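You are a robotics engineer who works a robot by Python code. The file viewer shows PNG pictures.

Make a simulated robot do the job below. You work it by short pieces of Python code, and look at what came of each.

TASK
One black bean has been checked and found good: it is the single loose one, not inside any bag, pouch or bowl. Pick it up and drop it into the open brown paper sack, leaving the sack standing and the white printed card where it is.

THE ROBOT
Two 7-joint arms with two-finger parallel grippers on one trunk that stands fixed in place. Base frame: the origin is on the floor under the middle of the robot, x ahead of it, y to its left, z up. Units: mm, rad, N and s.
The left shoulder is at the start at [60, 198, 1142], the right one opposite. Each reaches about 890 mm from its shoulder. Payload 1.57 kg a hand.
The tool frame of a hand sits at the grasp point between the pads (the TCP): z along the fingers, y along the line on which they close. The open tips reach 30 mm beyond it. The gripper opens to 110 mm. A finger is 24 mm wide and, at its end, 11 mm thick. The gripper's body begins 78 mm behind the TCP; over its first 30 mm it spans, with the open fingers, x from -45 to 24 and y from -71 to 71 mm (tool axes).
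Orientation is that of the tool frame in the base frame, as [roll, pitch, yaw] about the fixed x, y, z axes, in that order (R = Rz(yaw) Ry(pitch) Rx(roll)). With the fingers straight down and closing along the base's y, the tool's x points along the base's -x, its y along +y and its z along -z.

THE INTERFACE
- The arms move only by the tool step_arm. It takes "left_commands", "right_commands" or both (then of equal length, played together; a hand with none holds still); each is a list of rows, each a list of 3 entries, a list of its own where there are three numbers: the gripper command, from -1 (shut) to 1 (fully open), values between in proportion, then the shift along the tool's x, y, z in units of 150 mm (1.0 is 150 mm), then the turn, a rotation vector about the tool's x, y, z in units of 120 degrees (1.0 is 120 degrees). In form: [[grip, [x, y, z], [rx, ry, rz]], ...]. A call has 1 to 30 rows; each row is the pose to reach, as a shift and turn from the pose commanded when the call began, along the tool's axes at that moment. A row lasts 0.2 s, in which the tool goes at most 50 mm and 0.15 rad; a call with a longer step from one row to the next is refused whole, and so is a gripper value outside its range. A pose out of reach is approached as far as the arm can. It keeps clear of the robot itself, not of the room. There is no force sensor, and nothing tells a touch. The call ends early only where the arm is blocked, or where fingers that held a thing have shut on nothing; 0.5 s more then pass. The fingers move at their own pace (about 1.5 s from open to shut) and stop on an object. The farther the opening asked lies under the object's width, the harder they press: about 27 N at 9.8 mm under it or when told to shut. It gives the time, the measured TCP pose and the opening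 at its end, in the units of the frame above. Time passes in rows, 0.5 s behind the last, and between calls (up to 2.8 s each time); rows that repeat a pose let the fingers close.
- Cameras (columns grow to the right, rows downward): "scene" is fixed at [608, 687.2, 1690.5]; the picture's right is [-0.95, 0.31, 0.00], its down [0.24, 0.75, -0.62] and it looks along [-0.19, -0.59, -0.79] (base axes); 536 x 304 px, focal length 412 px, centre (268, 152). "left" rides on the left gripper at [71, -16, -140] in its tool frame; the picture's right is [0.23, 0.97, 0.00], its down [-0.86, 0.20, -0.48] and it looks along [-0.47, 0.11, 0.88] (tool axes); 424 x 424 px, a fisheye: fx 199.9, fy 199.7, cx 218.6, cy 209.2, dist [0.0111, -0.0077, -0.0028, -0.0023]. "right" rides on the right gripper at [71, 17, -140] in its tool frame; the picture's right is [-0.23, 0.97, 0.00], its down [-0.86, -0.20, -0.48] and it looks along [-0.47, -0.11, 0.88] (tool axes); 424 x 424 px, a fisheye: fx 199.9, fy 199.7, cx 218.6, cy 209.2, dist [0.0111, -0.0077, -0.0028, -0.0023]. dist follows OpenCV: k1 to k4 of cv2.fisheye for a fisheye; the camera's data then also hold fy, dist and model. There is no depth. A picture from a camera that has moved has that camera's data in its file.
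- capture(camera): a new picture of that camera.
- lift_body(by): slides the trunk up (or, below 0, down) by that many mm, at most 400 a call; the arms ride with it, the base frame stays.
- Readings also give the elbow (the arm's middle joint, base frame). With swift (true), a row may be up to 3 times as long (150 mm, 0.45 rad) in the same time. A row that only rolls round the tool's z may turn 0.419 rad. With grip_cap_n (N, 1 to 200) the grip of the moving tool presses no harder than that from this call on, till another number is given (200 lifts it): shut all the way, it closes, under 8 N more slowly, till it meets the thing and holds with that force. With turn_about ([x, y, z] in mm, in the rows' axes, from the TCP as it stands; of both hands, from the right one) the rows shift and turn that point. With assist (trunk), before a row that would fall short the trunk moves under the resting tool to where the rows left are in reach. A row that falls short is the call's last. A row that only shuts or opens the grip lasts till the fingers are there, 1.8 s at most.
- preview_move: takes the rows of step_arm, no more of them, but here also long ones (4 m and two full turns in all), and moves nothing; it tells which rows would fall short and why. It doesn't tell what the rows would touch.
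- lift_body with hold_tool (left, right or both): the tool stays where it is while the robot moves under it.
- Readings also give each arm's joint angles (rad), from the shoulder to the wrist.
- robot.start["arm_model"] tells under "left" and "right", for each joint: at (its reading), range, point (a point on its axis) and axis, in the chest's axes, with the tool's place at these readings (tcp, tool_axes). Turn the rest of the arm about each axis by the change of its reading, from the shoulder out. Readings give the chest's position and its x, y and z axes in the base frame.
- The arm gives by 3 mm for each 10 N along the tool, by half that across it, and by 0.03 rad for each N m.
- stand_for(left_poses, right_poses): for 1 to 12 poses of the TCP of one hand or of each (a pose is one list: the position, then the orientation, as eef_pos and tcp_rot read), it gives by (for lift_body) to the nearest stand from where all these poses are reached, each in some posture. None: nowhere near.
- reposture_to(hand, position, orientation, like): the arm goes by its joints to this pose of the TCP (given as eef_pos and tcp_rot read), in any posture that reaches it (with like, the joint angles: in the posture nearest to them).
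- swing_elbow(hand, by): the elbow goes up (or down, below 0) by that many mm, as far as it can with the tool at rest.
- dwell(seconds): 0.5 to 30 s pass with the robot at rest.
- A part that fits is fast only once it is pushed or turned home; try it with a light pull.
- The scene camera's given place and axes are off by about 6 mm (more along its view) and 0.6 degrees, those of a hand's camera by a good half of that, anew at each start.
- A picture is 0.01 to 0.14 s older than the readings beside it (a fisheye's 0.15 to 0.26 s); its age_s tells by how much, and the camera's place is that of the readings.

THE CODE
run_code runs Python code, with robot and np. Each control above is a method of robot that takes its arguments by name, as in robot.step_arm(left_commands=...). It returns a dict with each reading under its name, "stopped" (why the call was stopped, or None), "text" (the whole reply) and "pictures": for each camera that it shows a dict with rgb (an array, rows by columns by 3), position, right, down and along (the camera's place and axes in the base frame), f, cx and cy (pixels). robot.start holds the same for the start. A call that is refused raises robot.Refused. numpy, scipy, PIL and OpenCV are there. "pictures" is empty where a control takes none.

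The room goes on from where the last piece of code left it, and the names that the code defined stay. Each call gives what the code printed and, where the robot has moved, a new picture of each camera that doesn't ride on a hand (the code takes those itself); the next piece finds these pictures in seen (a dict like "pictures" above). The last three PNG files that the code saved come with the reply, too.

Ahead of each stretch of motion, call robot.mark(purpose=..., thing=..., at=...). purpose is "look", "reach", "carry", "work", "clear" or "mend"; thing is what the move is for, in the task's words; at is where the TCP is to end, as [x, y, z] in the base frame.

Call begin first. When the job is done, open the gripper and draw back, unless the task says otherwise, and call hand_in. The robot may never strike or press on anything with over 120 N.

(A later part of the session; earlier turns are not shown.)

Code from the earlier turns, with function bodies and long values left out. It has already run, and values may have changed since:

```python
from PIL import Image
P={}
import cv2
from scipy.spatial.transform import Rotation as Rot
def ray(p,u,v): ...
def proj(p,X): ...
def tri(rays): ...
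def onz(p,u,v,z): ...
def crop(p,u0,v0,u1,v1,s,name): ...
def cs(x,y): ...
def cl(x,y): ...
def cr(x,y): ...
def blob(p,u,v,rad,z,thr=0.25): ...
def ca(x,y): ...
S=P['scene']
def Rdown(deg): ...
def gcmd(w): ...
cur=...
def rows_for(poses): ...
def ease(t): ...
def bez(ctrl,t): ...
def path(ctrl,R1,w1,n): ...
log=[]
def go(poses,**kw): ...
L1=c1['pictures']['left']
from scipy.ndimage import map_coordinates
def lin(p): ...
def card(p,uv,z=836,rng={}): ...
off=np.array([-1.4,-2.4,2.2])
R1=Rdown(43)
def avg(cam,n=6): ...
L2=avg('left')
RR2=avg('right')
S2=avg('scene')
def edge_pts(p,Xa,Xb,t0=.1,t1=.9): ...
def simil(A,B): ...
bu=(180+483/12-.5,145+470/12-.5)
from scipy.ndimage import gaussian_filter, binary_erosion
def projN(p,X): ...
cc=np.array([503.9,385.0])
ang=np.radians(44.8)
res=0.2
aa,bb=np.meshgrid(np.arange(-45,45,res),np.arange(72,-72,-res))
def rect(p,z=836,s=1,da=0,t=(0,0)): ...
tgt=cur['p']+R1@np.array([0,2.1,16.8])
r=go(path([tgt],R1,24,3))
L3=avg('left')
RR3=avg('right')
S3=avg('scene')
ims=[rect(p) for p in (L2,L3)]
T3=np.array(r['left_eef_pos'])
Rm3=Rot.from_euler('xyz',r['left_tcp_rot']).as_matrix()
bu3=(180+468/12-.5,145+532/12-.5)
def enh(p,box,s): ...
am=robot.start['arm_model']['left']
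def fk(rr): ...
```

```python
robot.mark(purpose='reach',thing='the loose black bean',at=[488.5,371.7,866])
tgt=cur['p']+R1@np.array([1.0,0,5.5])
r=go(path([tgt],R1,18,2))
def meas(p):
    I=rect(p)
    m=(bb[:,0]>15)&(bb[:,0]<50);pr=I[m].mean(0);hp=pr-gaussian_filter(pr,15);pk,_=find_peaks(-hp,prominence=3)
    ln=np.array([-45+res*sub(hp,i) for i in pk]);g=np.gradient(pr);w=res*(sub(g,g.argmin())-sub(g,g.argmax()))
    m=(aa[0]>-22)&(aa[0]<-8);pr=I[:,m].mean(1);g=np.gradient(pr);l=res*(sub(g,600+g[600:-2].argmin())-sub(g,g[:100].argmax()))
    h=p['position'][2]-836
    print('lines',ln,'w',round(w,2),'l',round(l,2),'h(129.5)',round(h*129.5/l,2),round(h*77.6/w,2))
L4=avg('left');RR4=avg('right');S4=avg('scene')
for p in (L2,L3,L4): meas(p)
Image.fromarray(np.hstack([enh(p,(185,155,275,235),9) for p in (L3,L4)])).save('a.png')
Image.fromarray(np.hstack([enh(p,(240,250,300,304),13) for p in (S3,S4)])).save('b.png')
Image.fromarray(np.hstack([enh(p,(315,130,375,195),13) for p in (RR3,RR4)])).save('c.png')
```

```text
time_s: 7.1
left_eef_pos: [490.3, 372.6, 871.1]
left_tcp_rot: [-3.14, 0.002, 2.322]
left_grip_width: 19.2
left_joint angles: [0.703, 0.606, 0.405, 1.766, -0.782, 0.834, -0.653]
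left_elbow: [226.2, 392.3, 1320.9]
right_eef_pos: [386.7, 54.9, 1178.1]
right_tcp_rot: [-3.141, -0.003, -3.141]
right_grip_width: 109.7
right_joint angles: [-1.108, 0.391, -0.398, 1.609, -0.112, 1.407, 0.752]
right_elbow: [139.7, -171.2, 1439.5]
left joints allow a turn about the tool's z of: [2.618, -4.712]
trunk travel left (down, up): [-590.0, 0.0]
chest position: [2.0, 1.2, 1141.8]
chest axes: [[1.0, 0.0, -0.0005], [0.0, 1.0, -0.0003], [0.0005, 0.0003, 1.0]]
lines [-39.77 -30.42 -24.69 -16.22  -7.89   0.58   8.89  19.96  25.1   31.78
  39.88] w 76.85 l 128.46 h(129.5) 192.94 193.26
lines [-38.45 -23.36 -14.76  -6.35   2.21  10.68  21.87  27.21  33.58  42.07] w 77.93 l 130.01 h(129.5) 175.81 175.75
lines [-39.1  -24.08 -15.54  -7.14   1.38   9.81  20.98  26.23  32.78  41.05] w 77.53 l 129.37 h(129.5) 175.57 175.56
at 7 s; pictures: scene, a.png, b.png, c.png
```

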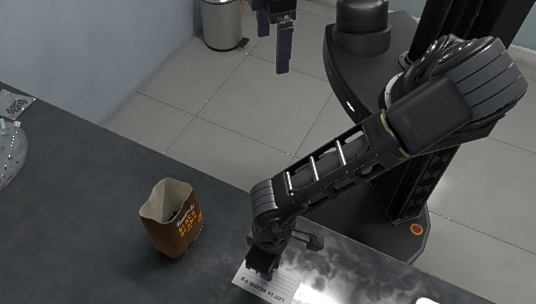

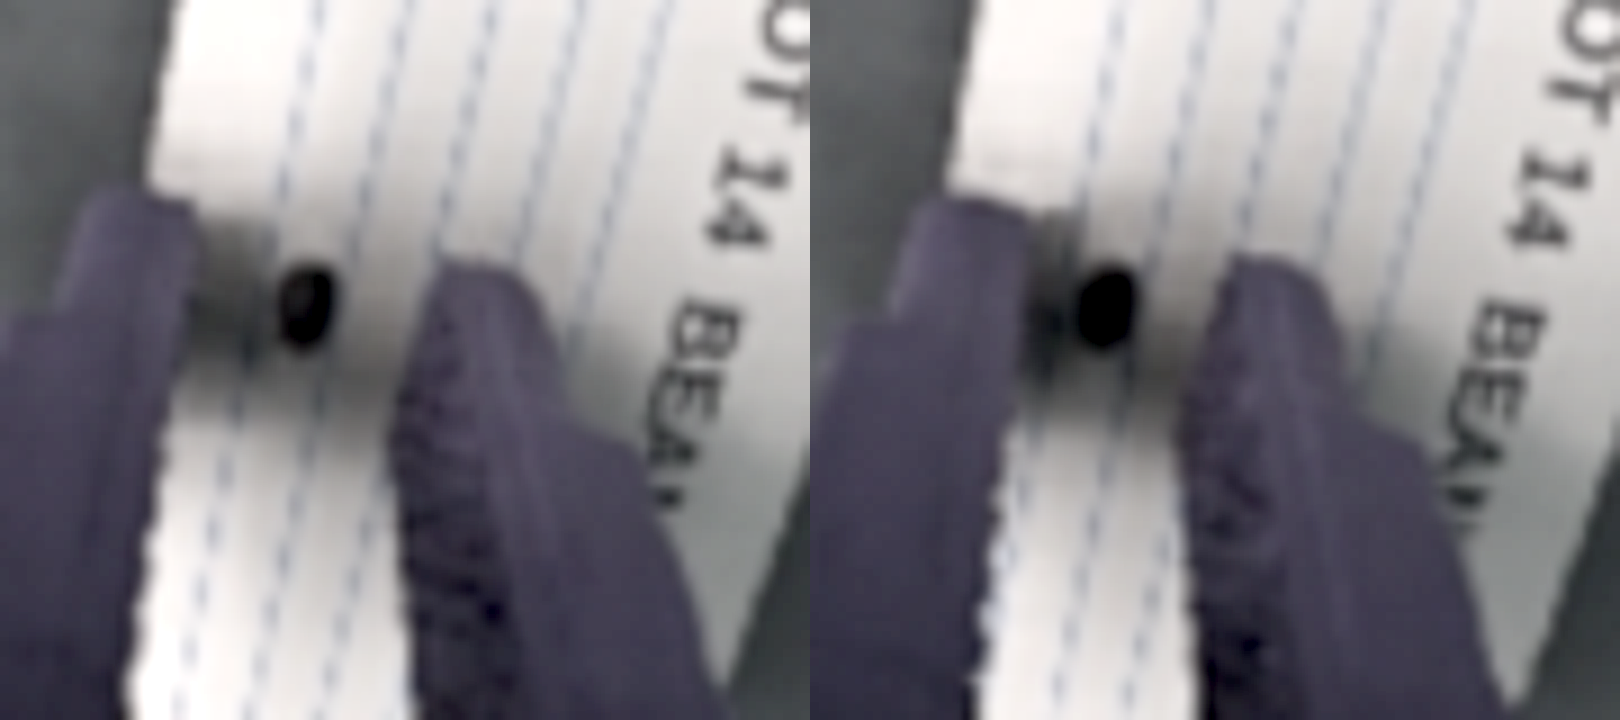

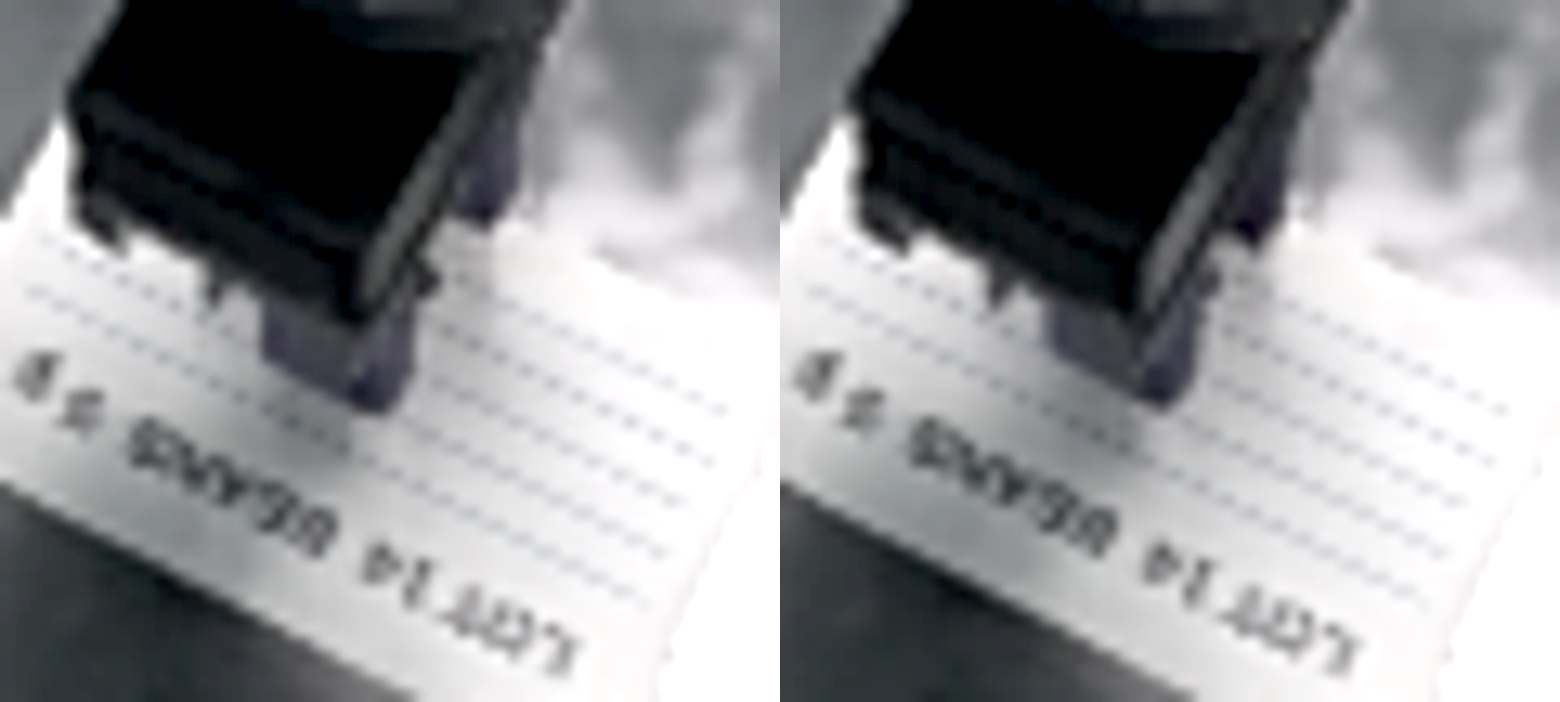

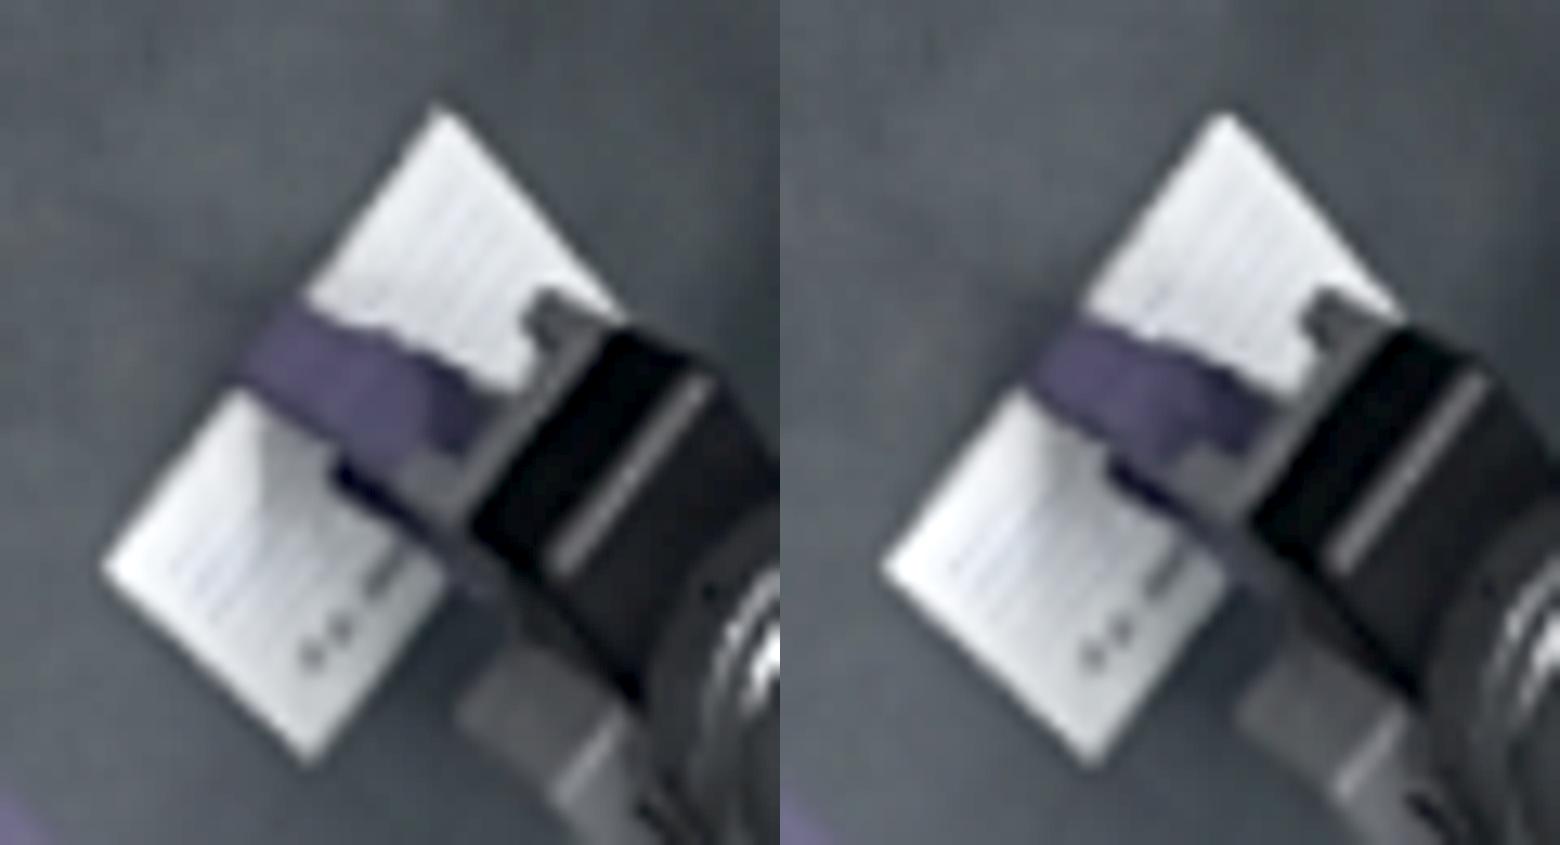

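```python
robot.mark(purpose='reach',thing='the loose black bean',at=[489,371.7,872])
tgt=cur['p']+R1@np.array([0,0,-5.8])
r=go([(tgt,R1,18),(tgt,R1,0)],grip_cap_n=7)
L5=avg('left');S5=avg('scene')
meas(L5)
Image.fromarray(np.hstack([enh(p,(185,155,275,235),9) for p in (L4,L5)])).save('a.png')
crop(L5,0,0,424,424,2,'b.png')
```

```text
time_s: 8.6
left_eef_pos: [488.4, 373.2, 872.2]
left_tcp_rot: [-3.139, 0.003, 2.32]
left_grip_width: 6.6
left_joint angles: [0.707, 0.597, 0.405, 1.775, -0.778, 0.831, -0.658]
left_elbow: [220.2, 390.1, 1320.8]
right_eef_pos: [387.1, 55.0, 1177.1]
right_tcp_rot: [-3.141, -0.003, -3.141]
right_grip_width: 109.7
right_joint angles: [-1.11, 0.389, -0.398, 1.609, -0.112, 1.407, 0.752]
right_elbow: [141.0, -171.0, 1440.2]
left joints allow a turn about the tool's z of: [2.618, -4.712]
trunk travel left (down, up): [-590.0, 0.0]
chest position: [2.1, 1.1, 1142.5]
chest axes: [[1.0, 0.0, -0.0014], [0.0, 1.0, -0.001], [0.0014, 0.001, 1.0]]
lines [-39.61 -30.1  -24.48 -15.87  -7.43   1.17   9.62  20.87  26.1   32.77
  41.07] w 77.98 l 120.41 h(129.5) 190.04 175.83
at 9 s; pictures: scene, a.png, b.png
```

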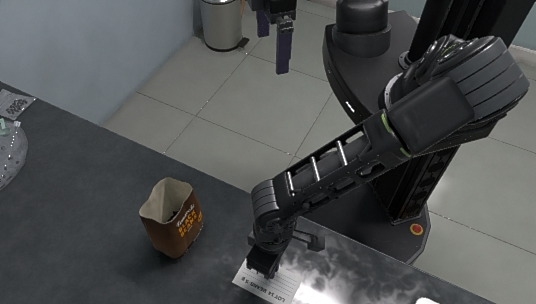

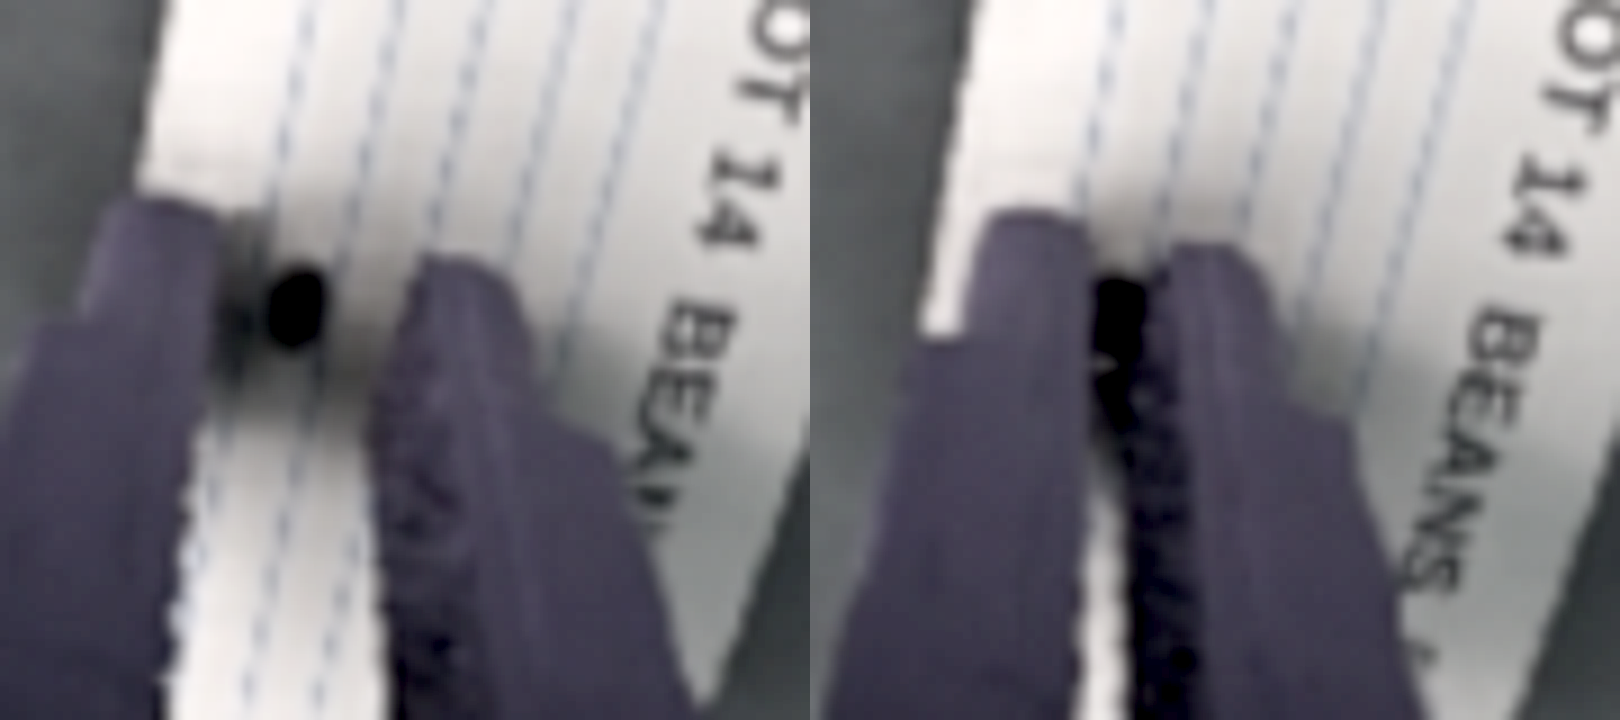

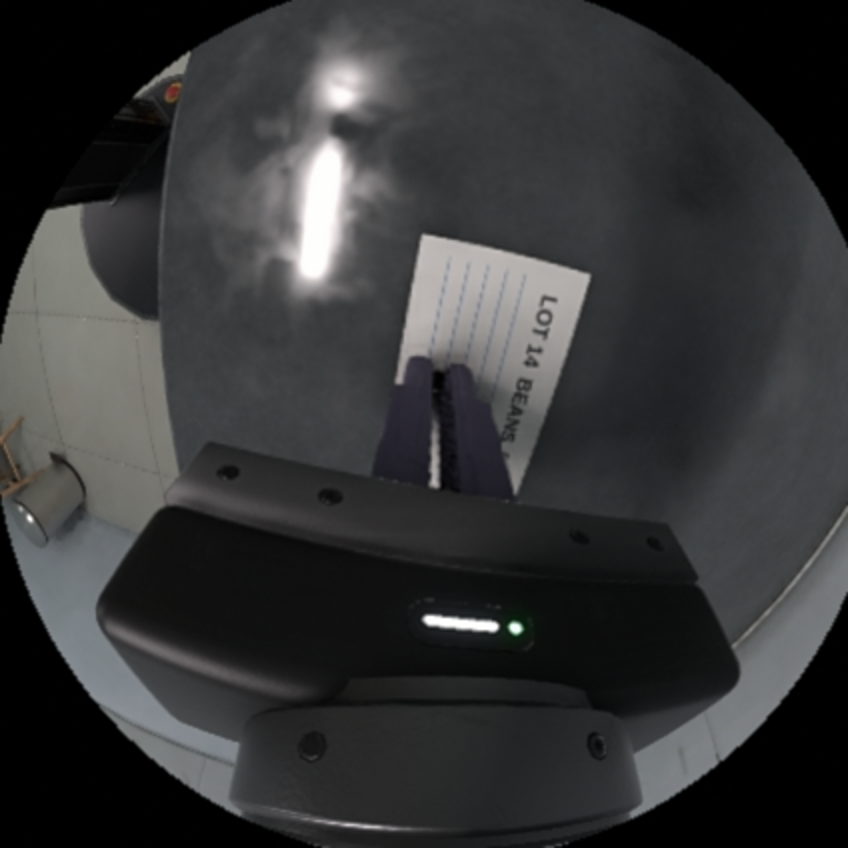

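```python
R2=Rot.from_rotvec([0,-np.radians(10),0]).as_matrix()@R1
p0=cur['p'].copy()
ps=path([p0+[0,0,190],np.array([545,323,1115])-off,np.array([653,225,1070])-off],R2,0,14)
print(np.array([p+off for p,_,_ in ps]))
pv=robot.preview_move(left_commands=rows_for(ps))['text'];print(pv)
if 'every row is in reach' in pv:
    robot.mark(purpose='carry',thing='the black bean, to the open brown paper sack',at=[657,225,1015])
    r=go(ps)
    L6=avg('left');S6=avg('scene');RR6=avg('right')
    crop(L6,0,0,424,424,2,'a.png');crop(L6,150,110,290,250,7,'b.png');crop(S6,110,130,330,304,5,'c.png')
```

```text
[[ 488.87  372.65  876.95]
 [ 489.09  372.46  892.21]
 [ 489.99  371.66  915.62]
 [ 492.36  369.56  945.43]
 [ 497.37  365.1   979.65]
 [ 506.78  356.72 1015.62]
 [ 522.83  342.39 1048.92]
 [ 546.28  321.37 1072.84]
 [ 573.38  297.   1083.59]
 [ 599.23  273.68 1084.55]
 [ 621.28  253.75 1080.73]
 [ 638.24  238.39 1075.65]
 [ 649.13  228.51 1071.58]
 [ 653.    225.   1070.  ]]
every row is in reach
time_s: 11.9
left_eef_pos: [652.8, 224.5, 1068.4]
left_tcp_rot: [3.014, 0.117, 2.315]
left_grip_width: 6.5
left_joint angles: [0.255, 0.717, 0.546, 1.178, -0.759, 1.274, -0.483]
left_elbow: [283.2, 308.5, 1327.1]
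right_eef_pos: [387.0, 54.7, 1177.1]
right_tcp_rot: [-3.141, -0.003, -3.141]
right_grip_width: 109.7
right_joint angles: [-1.112, 0.387, -0.398, 1.609, -0.113, 1.408, 0.754]
right_elbow: [138.3, -173.6, 1440.6]
left joints allow a turn about the tool's z of: [2.618, -3.665]
trunk travel left (down, up): [-590.0, 0.0]
chest position: [2.6, 0.7, 1142.3]
chest axes: [[1.0, 0.0, -0.0017], [0.0, 1.0, -0.0007], [0.0017, 0.0007, 1.0]]
at 12 s; pictures: scene, a.png, b.png, c.png
```

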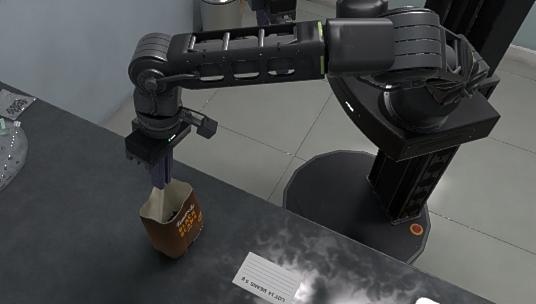

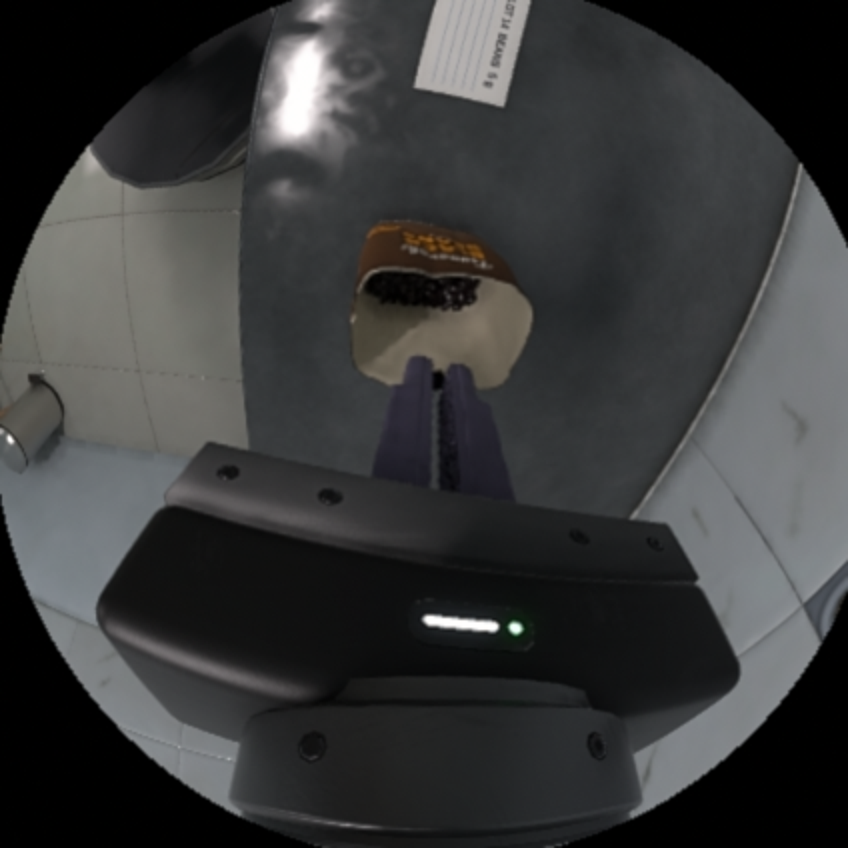

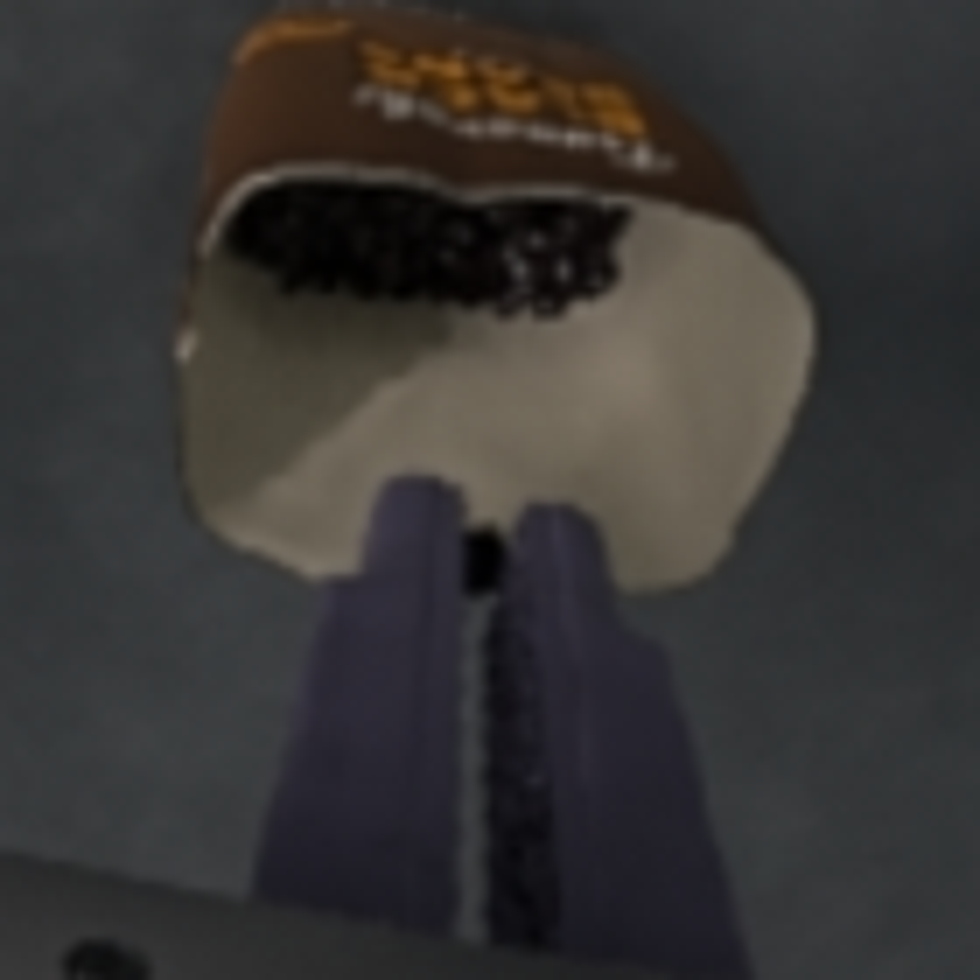

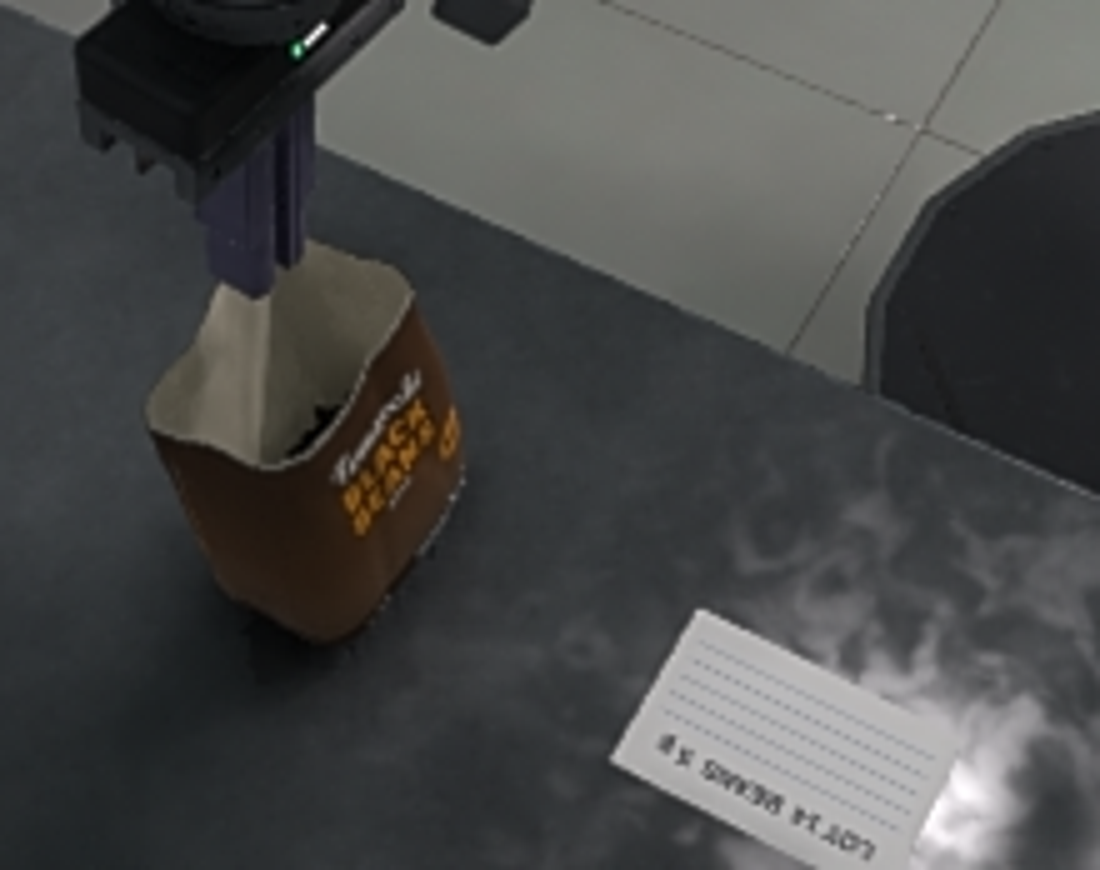

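```python
def c6(x,y): return (150+x/7-.5,110+y/7-.5)
rimL=[(200,250),(250,180),(330,170),(470,195),(600,190),(740,225),(810,310),(800,400),(720,570),(640,590),(480,575),(320,578),(200,515),(180,400)]
rimS=[(172,425),(250,310),(300,200),(420,108),(540,150),(620,170),(655,210),(570,350),(520,450),(420,525),(350,520),(270,480),(195,468)]
Sc=dict(S);Sc['position']=S['position']+np.array([-6,9,0.])
for z in (960,970,980,990,1000):
    o=[]
    for W in (np.array([onz(L6,*c6(*q),z)[:2] for q in rimL]),np.array([onz(Sc,*ca(*q),z)[:2] for q in rimS])):
        (cx,cy),(w,h),a=cv2.minAreaRect(W.astype(np.float32));o.append(np.round([cx,cy,w,h,a]))
    print(z,*o)
print('tip',np.array(r['left_eef_pos'])+R2[:,2]*30)
```

```text
960 [675. 225. 118.  83.  50.] [666. 203. 104.  80.  52.]
970 [670. 226. 113.  80.  50.] [665. 210. 102.  79.  52.]
980 [666. 228. 108.  76.  50.] [664. 217. 101.  78.  52.]
990 [661. 230. 103.  73.  50.] [663. 224. 100.  77.  52.]
1000 [657. 231.  98.  69.  50.] [662. 230.  98.  75.  52.]
tip [ 658.01  224.5  1038.86]
at 12 s; pictures: none, as the robot has not moved
```

```python
tg=np.array([661,228,972.])-R2[:,2]*30
robot.mark(purpose='carry',thing='the black bean, into the open brown paper sack',at=[float(x) for x in tg])
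r=go(path([tg-off],R2,0,5))
L7=avg('left');S7=avg('scene')
ok=r['stopped'] is None and r['left_grip_width']>4 and np.linalg.norm(np.array(r['left_eef_pos'])-tg)<6
print(ok)
if ok:
    robot.mark(purpose='clear',thing='the black bean, dropped into the sack',at=[float(x) for x in tg])
    r=go([(cur['p'],R2,28)])
L8=avg('left');S8=avg('scene')
Image.fromarray(np.hstack([enh(p,(145,115,295,265),6) for p in (L7,L8)])).save('a.png')
crop(S8,110,130,330,304,5,'b.png')
```

```text
time_s: 13.3
left_eef_pos: [655.8, 228.1, 1001.0]
left_tcp_rot: [3.014, 0.117, 2.315]
left_grip_width: 6.5
left_joint angles: [0.314, 0.785, 0.538, 1.267, -0.822, 1.134, -0.442]
left_elbow: [293.8, 323.2, 1306.8]
right_eef_pos: [387.1, 54.8, 1177.0]
right_tcp_rot: [-3.141, -0.003, -3.141]
right_grip_width: 109.7
right_joint angles: [-1.112, 0.387, -0.398, 1.611, -0.113, 1.407, 0.754]
right_elbow: [138.3, -173.6, 1440.6]
left joints allow a turn about the tool's z of: [2.618, -4.014]
trunk travel left (down, up): [-590.0, 0.0]
chest position: [2.5, 0.9, 1142.2]
chest axes: [[1.0, 0.0, -0.0019], [0.0, 1.0, -0.0008], [0.0019, 0.0008, 1.0]]
True
time_s: 14.2
left_eef_pos: [655.6, 228.3, 1000.9]
left_tcp_rot: [3.016, 0.117, 2.315]
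left_grip_width: 28.5
left_joint angles: [0.314, 0.787, 0.538, 1.265, -0.82, 1.134, -0.443]
left_elbow: [293.8, 323.2, 1306.8]
right_eef_pos: [387.2, 54.8, 1177.0]
right_tcp_rot: [-3.141, -0.003, -3.141]
right_grip_width: 109.7
right_joint angles: [-1.112, 0.387, -0.398, 1.611, -0.113, 1.407, 0.754]
right_elbow: [138.3, -173.6, 1440.6]
left joints allow a turn about the tool's z of: [2.618, -4.014]
trunk travel left (down, up): [-590.0, 0.0]
chest position: [2.5, 0.9, 1142.2]
chest axes: [[1.0, 0.0, -0.0019], [0.0, 1.0, -0.0008], [0.0019, 0.0008, 1.0]]
at 15 s; pictures: scene, a.png, b.png
```

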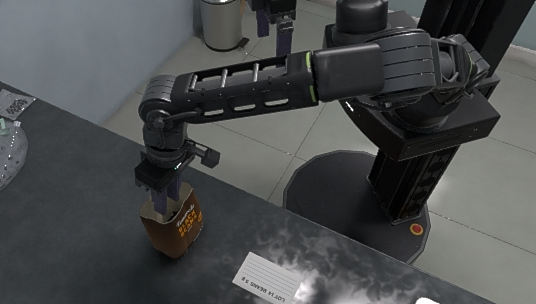

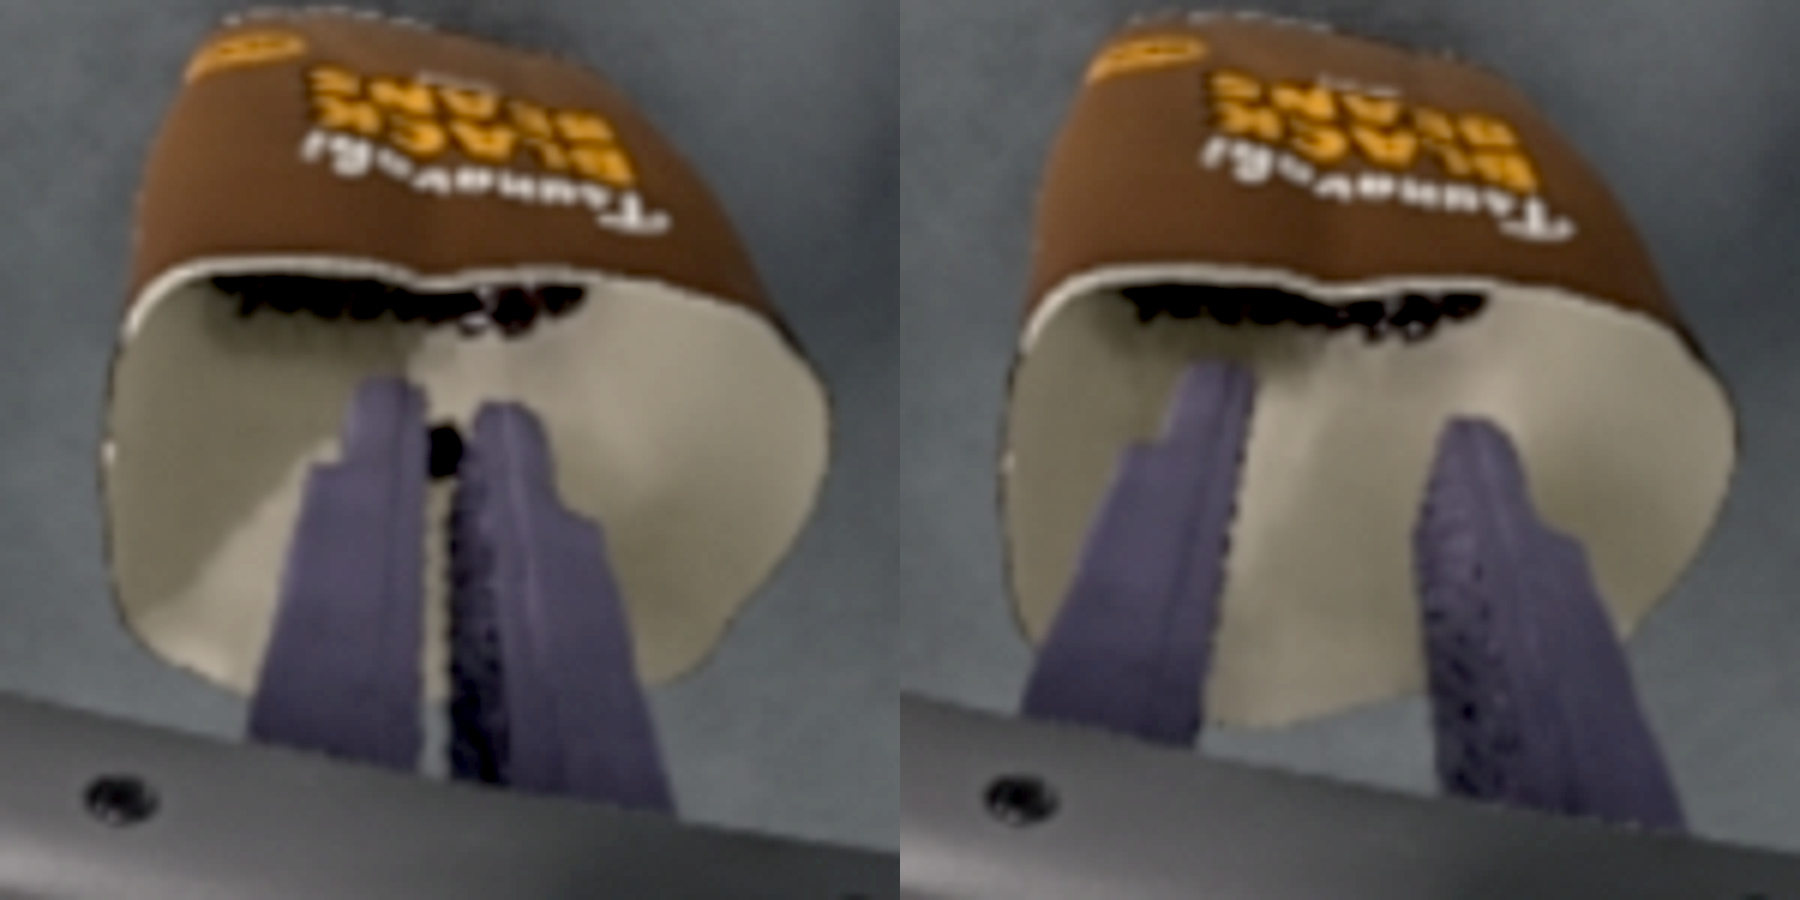

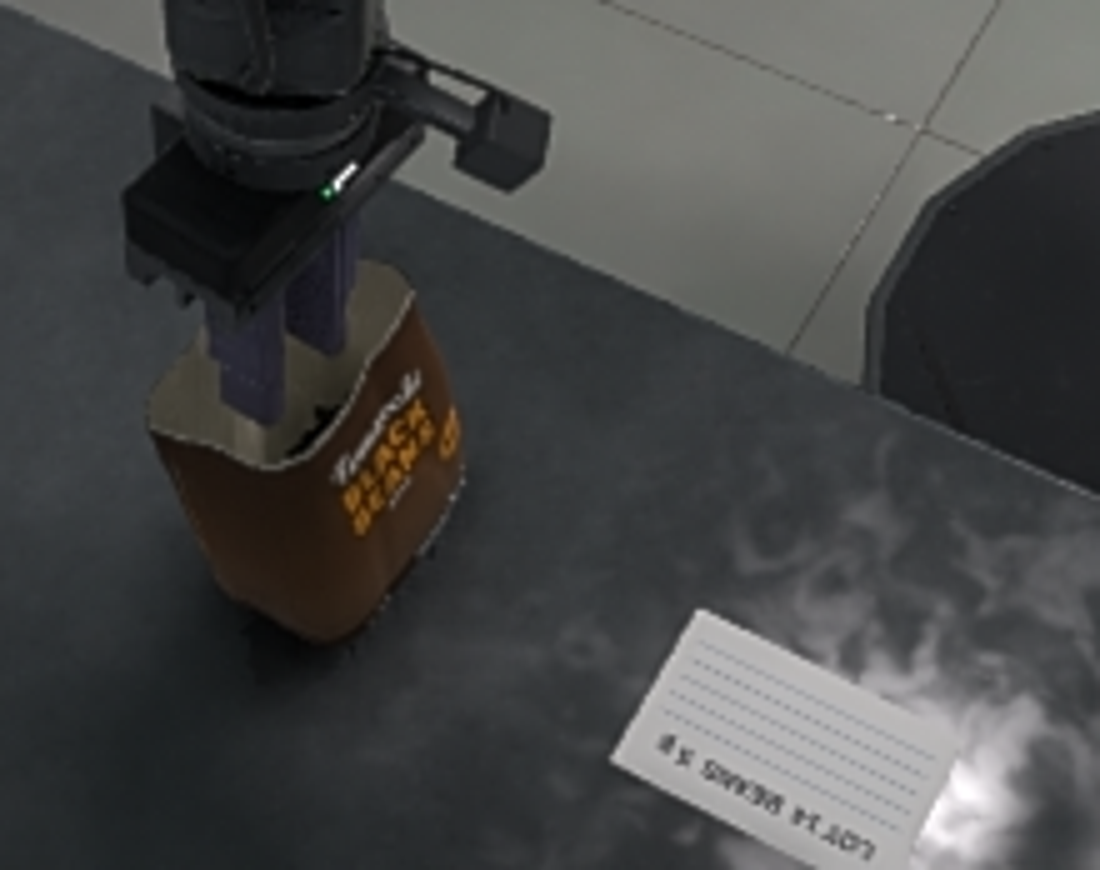

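```python
p0=cur['p'].copy()
ps=path([p0+[-10,0,110],np.array([585,275,1135])-off],R2,28,9)
k=[i for i,(p,_,_) in enumerate(ps) if p[2]+off[2]>1065][0]
ps=[(p,R,28 if i<k else min(110,28+82*(i-k+1)/max(1,len(ps)-k-1))) for i,(p,R,w) in enumerate(ps)]
print([(np.round(p+off).tolist(),round(w)) for p,_,w in ps])
pv=robot.preview_move(left_commands=rows_for(ps))['text'];print(pv)
if 'every row is in reach' in pv:
    robot.mark(purpose='clear',thing='the open brown paper sack',at=[585,275,1135])
    r=go(ps,grip_cap_n=200)
    L9=avg('left');S9=avg('scene')
    crop(L9,0,0,424,424,2,'a.png')
    Image.fromarray(np.hstack([enh(p,(110,140,320,304),4) for p in (S,S9)])).save('b.png')
```

```text
[([655.0, 228.0, 1007.0], 28), ([653.0, 228.0, 1023.0], 28), ([649.0, 230.0, 1045.0], 28), ([642.0, 234.0, 1070.0], 44), ([630.0, 242.0, 1095.0], 61), ([616.0, 252.0, 1114.0], 77), ([601.0, 263.0, 1127.0], 94), ([589.0, 272.0, 1133.0], 110), ([585.0, 275.0, 1135.0], 110)]
every row is in reach
time_s: 20.1
left_eef_pos: [584.4, 275.4, 1135.3]
left_tcp_rot: [3.016, 0.118, 2.315]
left_grip_width: 109.8
left_joint angles: [0.422, 0.426, 0.609, 1.391, -0.628, 1.302, -0.579]
left_elbow: [210.5, 332.9, 1379.7]
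right_eef_pos: [387.2, 54.9, 1177.0]
right_tcp_rot: [-3.141, -0.003, -3.141]
right_grip_width: 109.7
right_joint angles: [-1.11, 0.389, -0.398, 1.609, -0.112, 1.407, 0.752]
right_elbow: [137.5, -176.1, 1439.0]
left joints allow a turn about the tool's z of: [2.443, -3.665]
trunk travel left (down, up): [-590.0, 0.0]
chest position: [2.1, 1.0, 1142.2]
chest axes: [[1.0, 0.0, -0.0014], [0.0, 1.0, -0.0009], [0.0014, 0.0009, 1.0]]
at 21 s; pictures: scene, a.png, b.png
```

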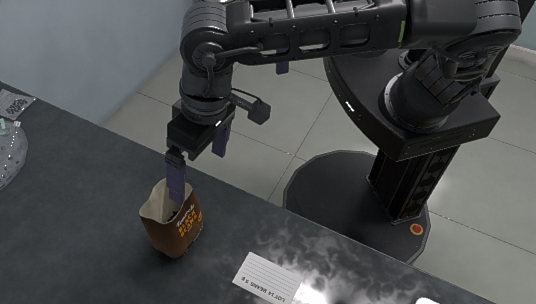

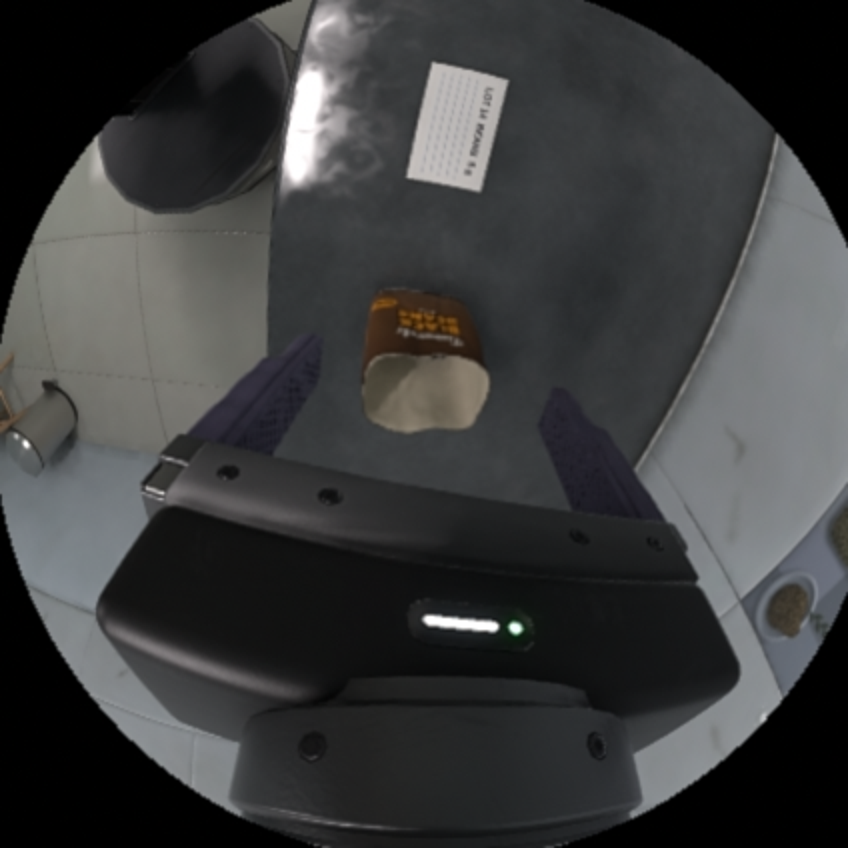

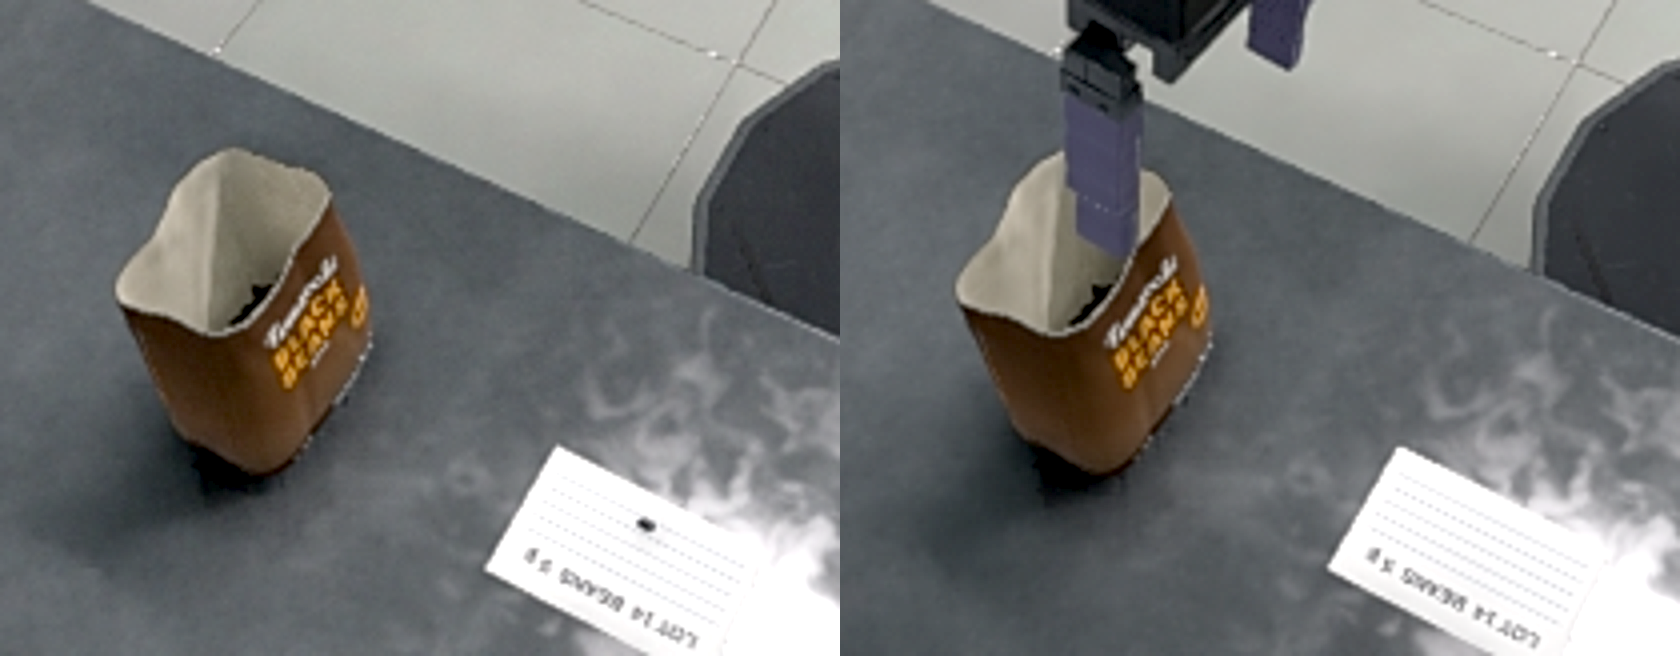

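Request:
hand_in()

```text
Handed in.
```

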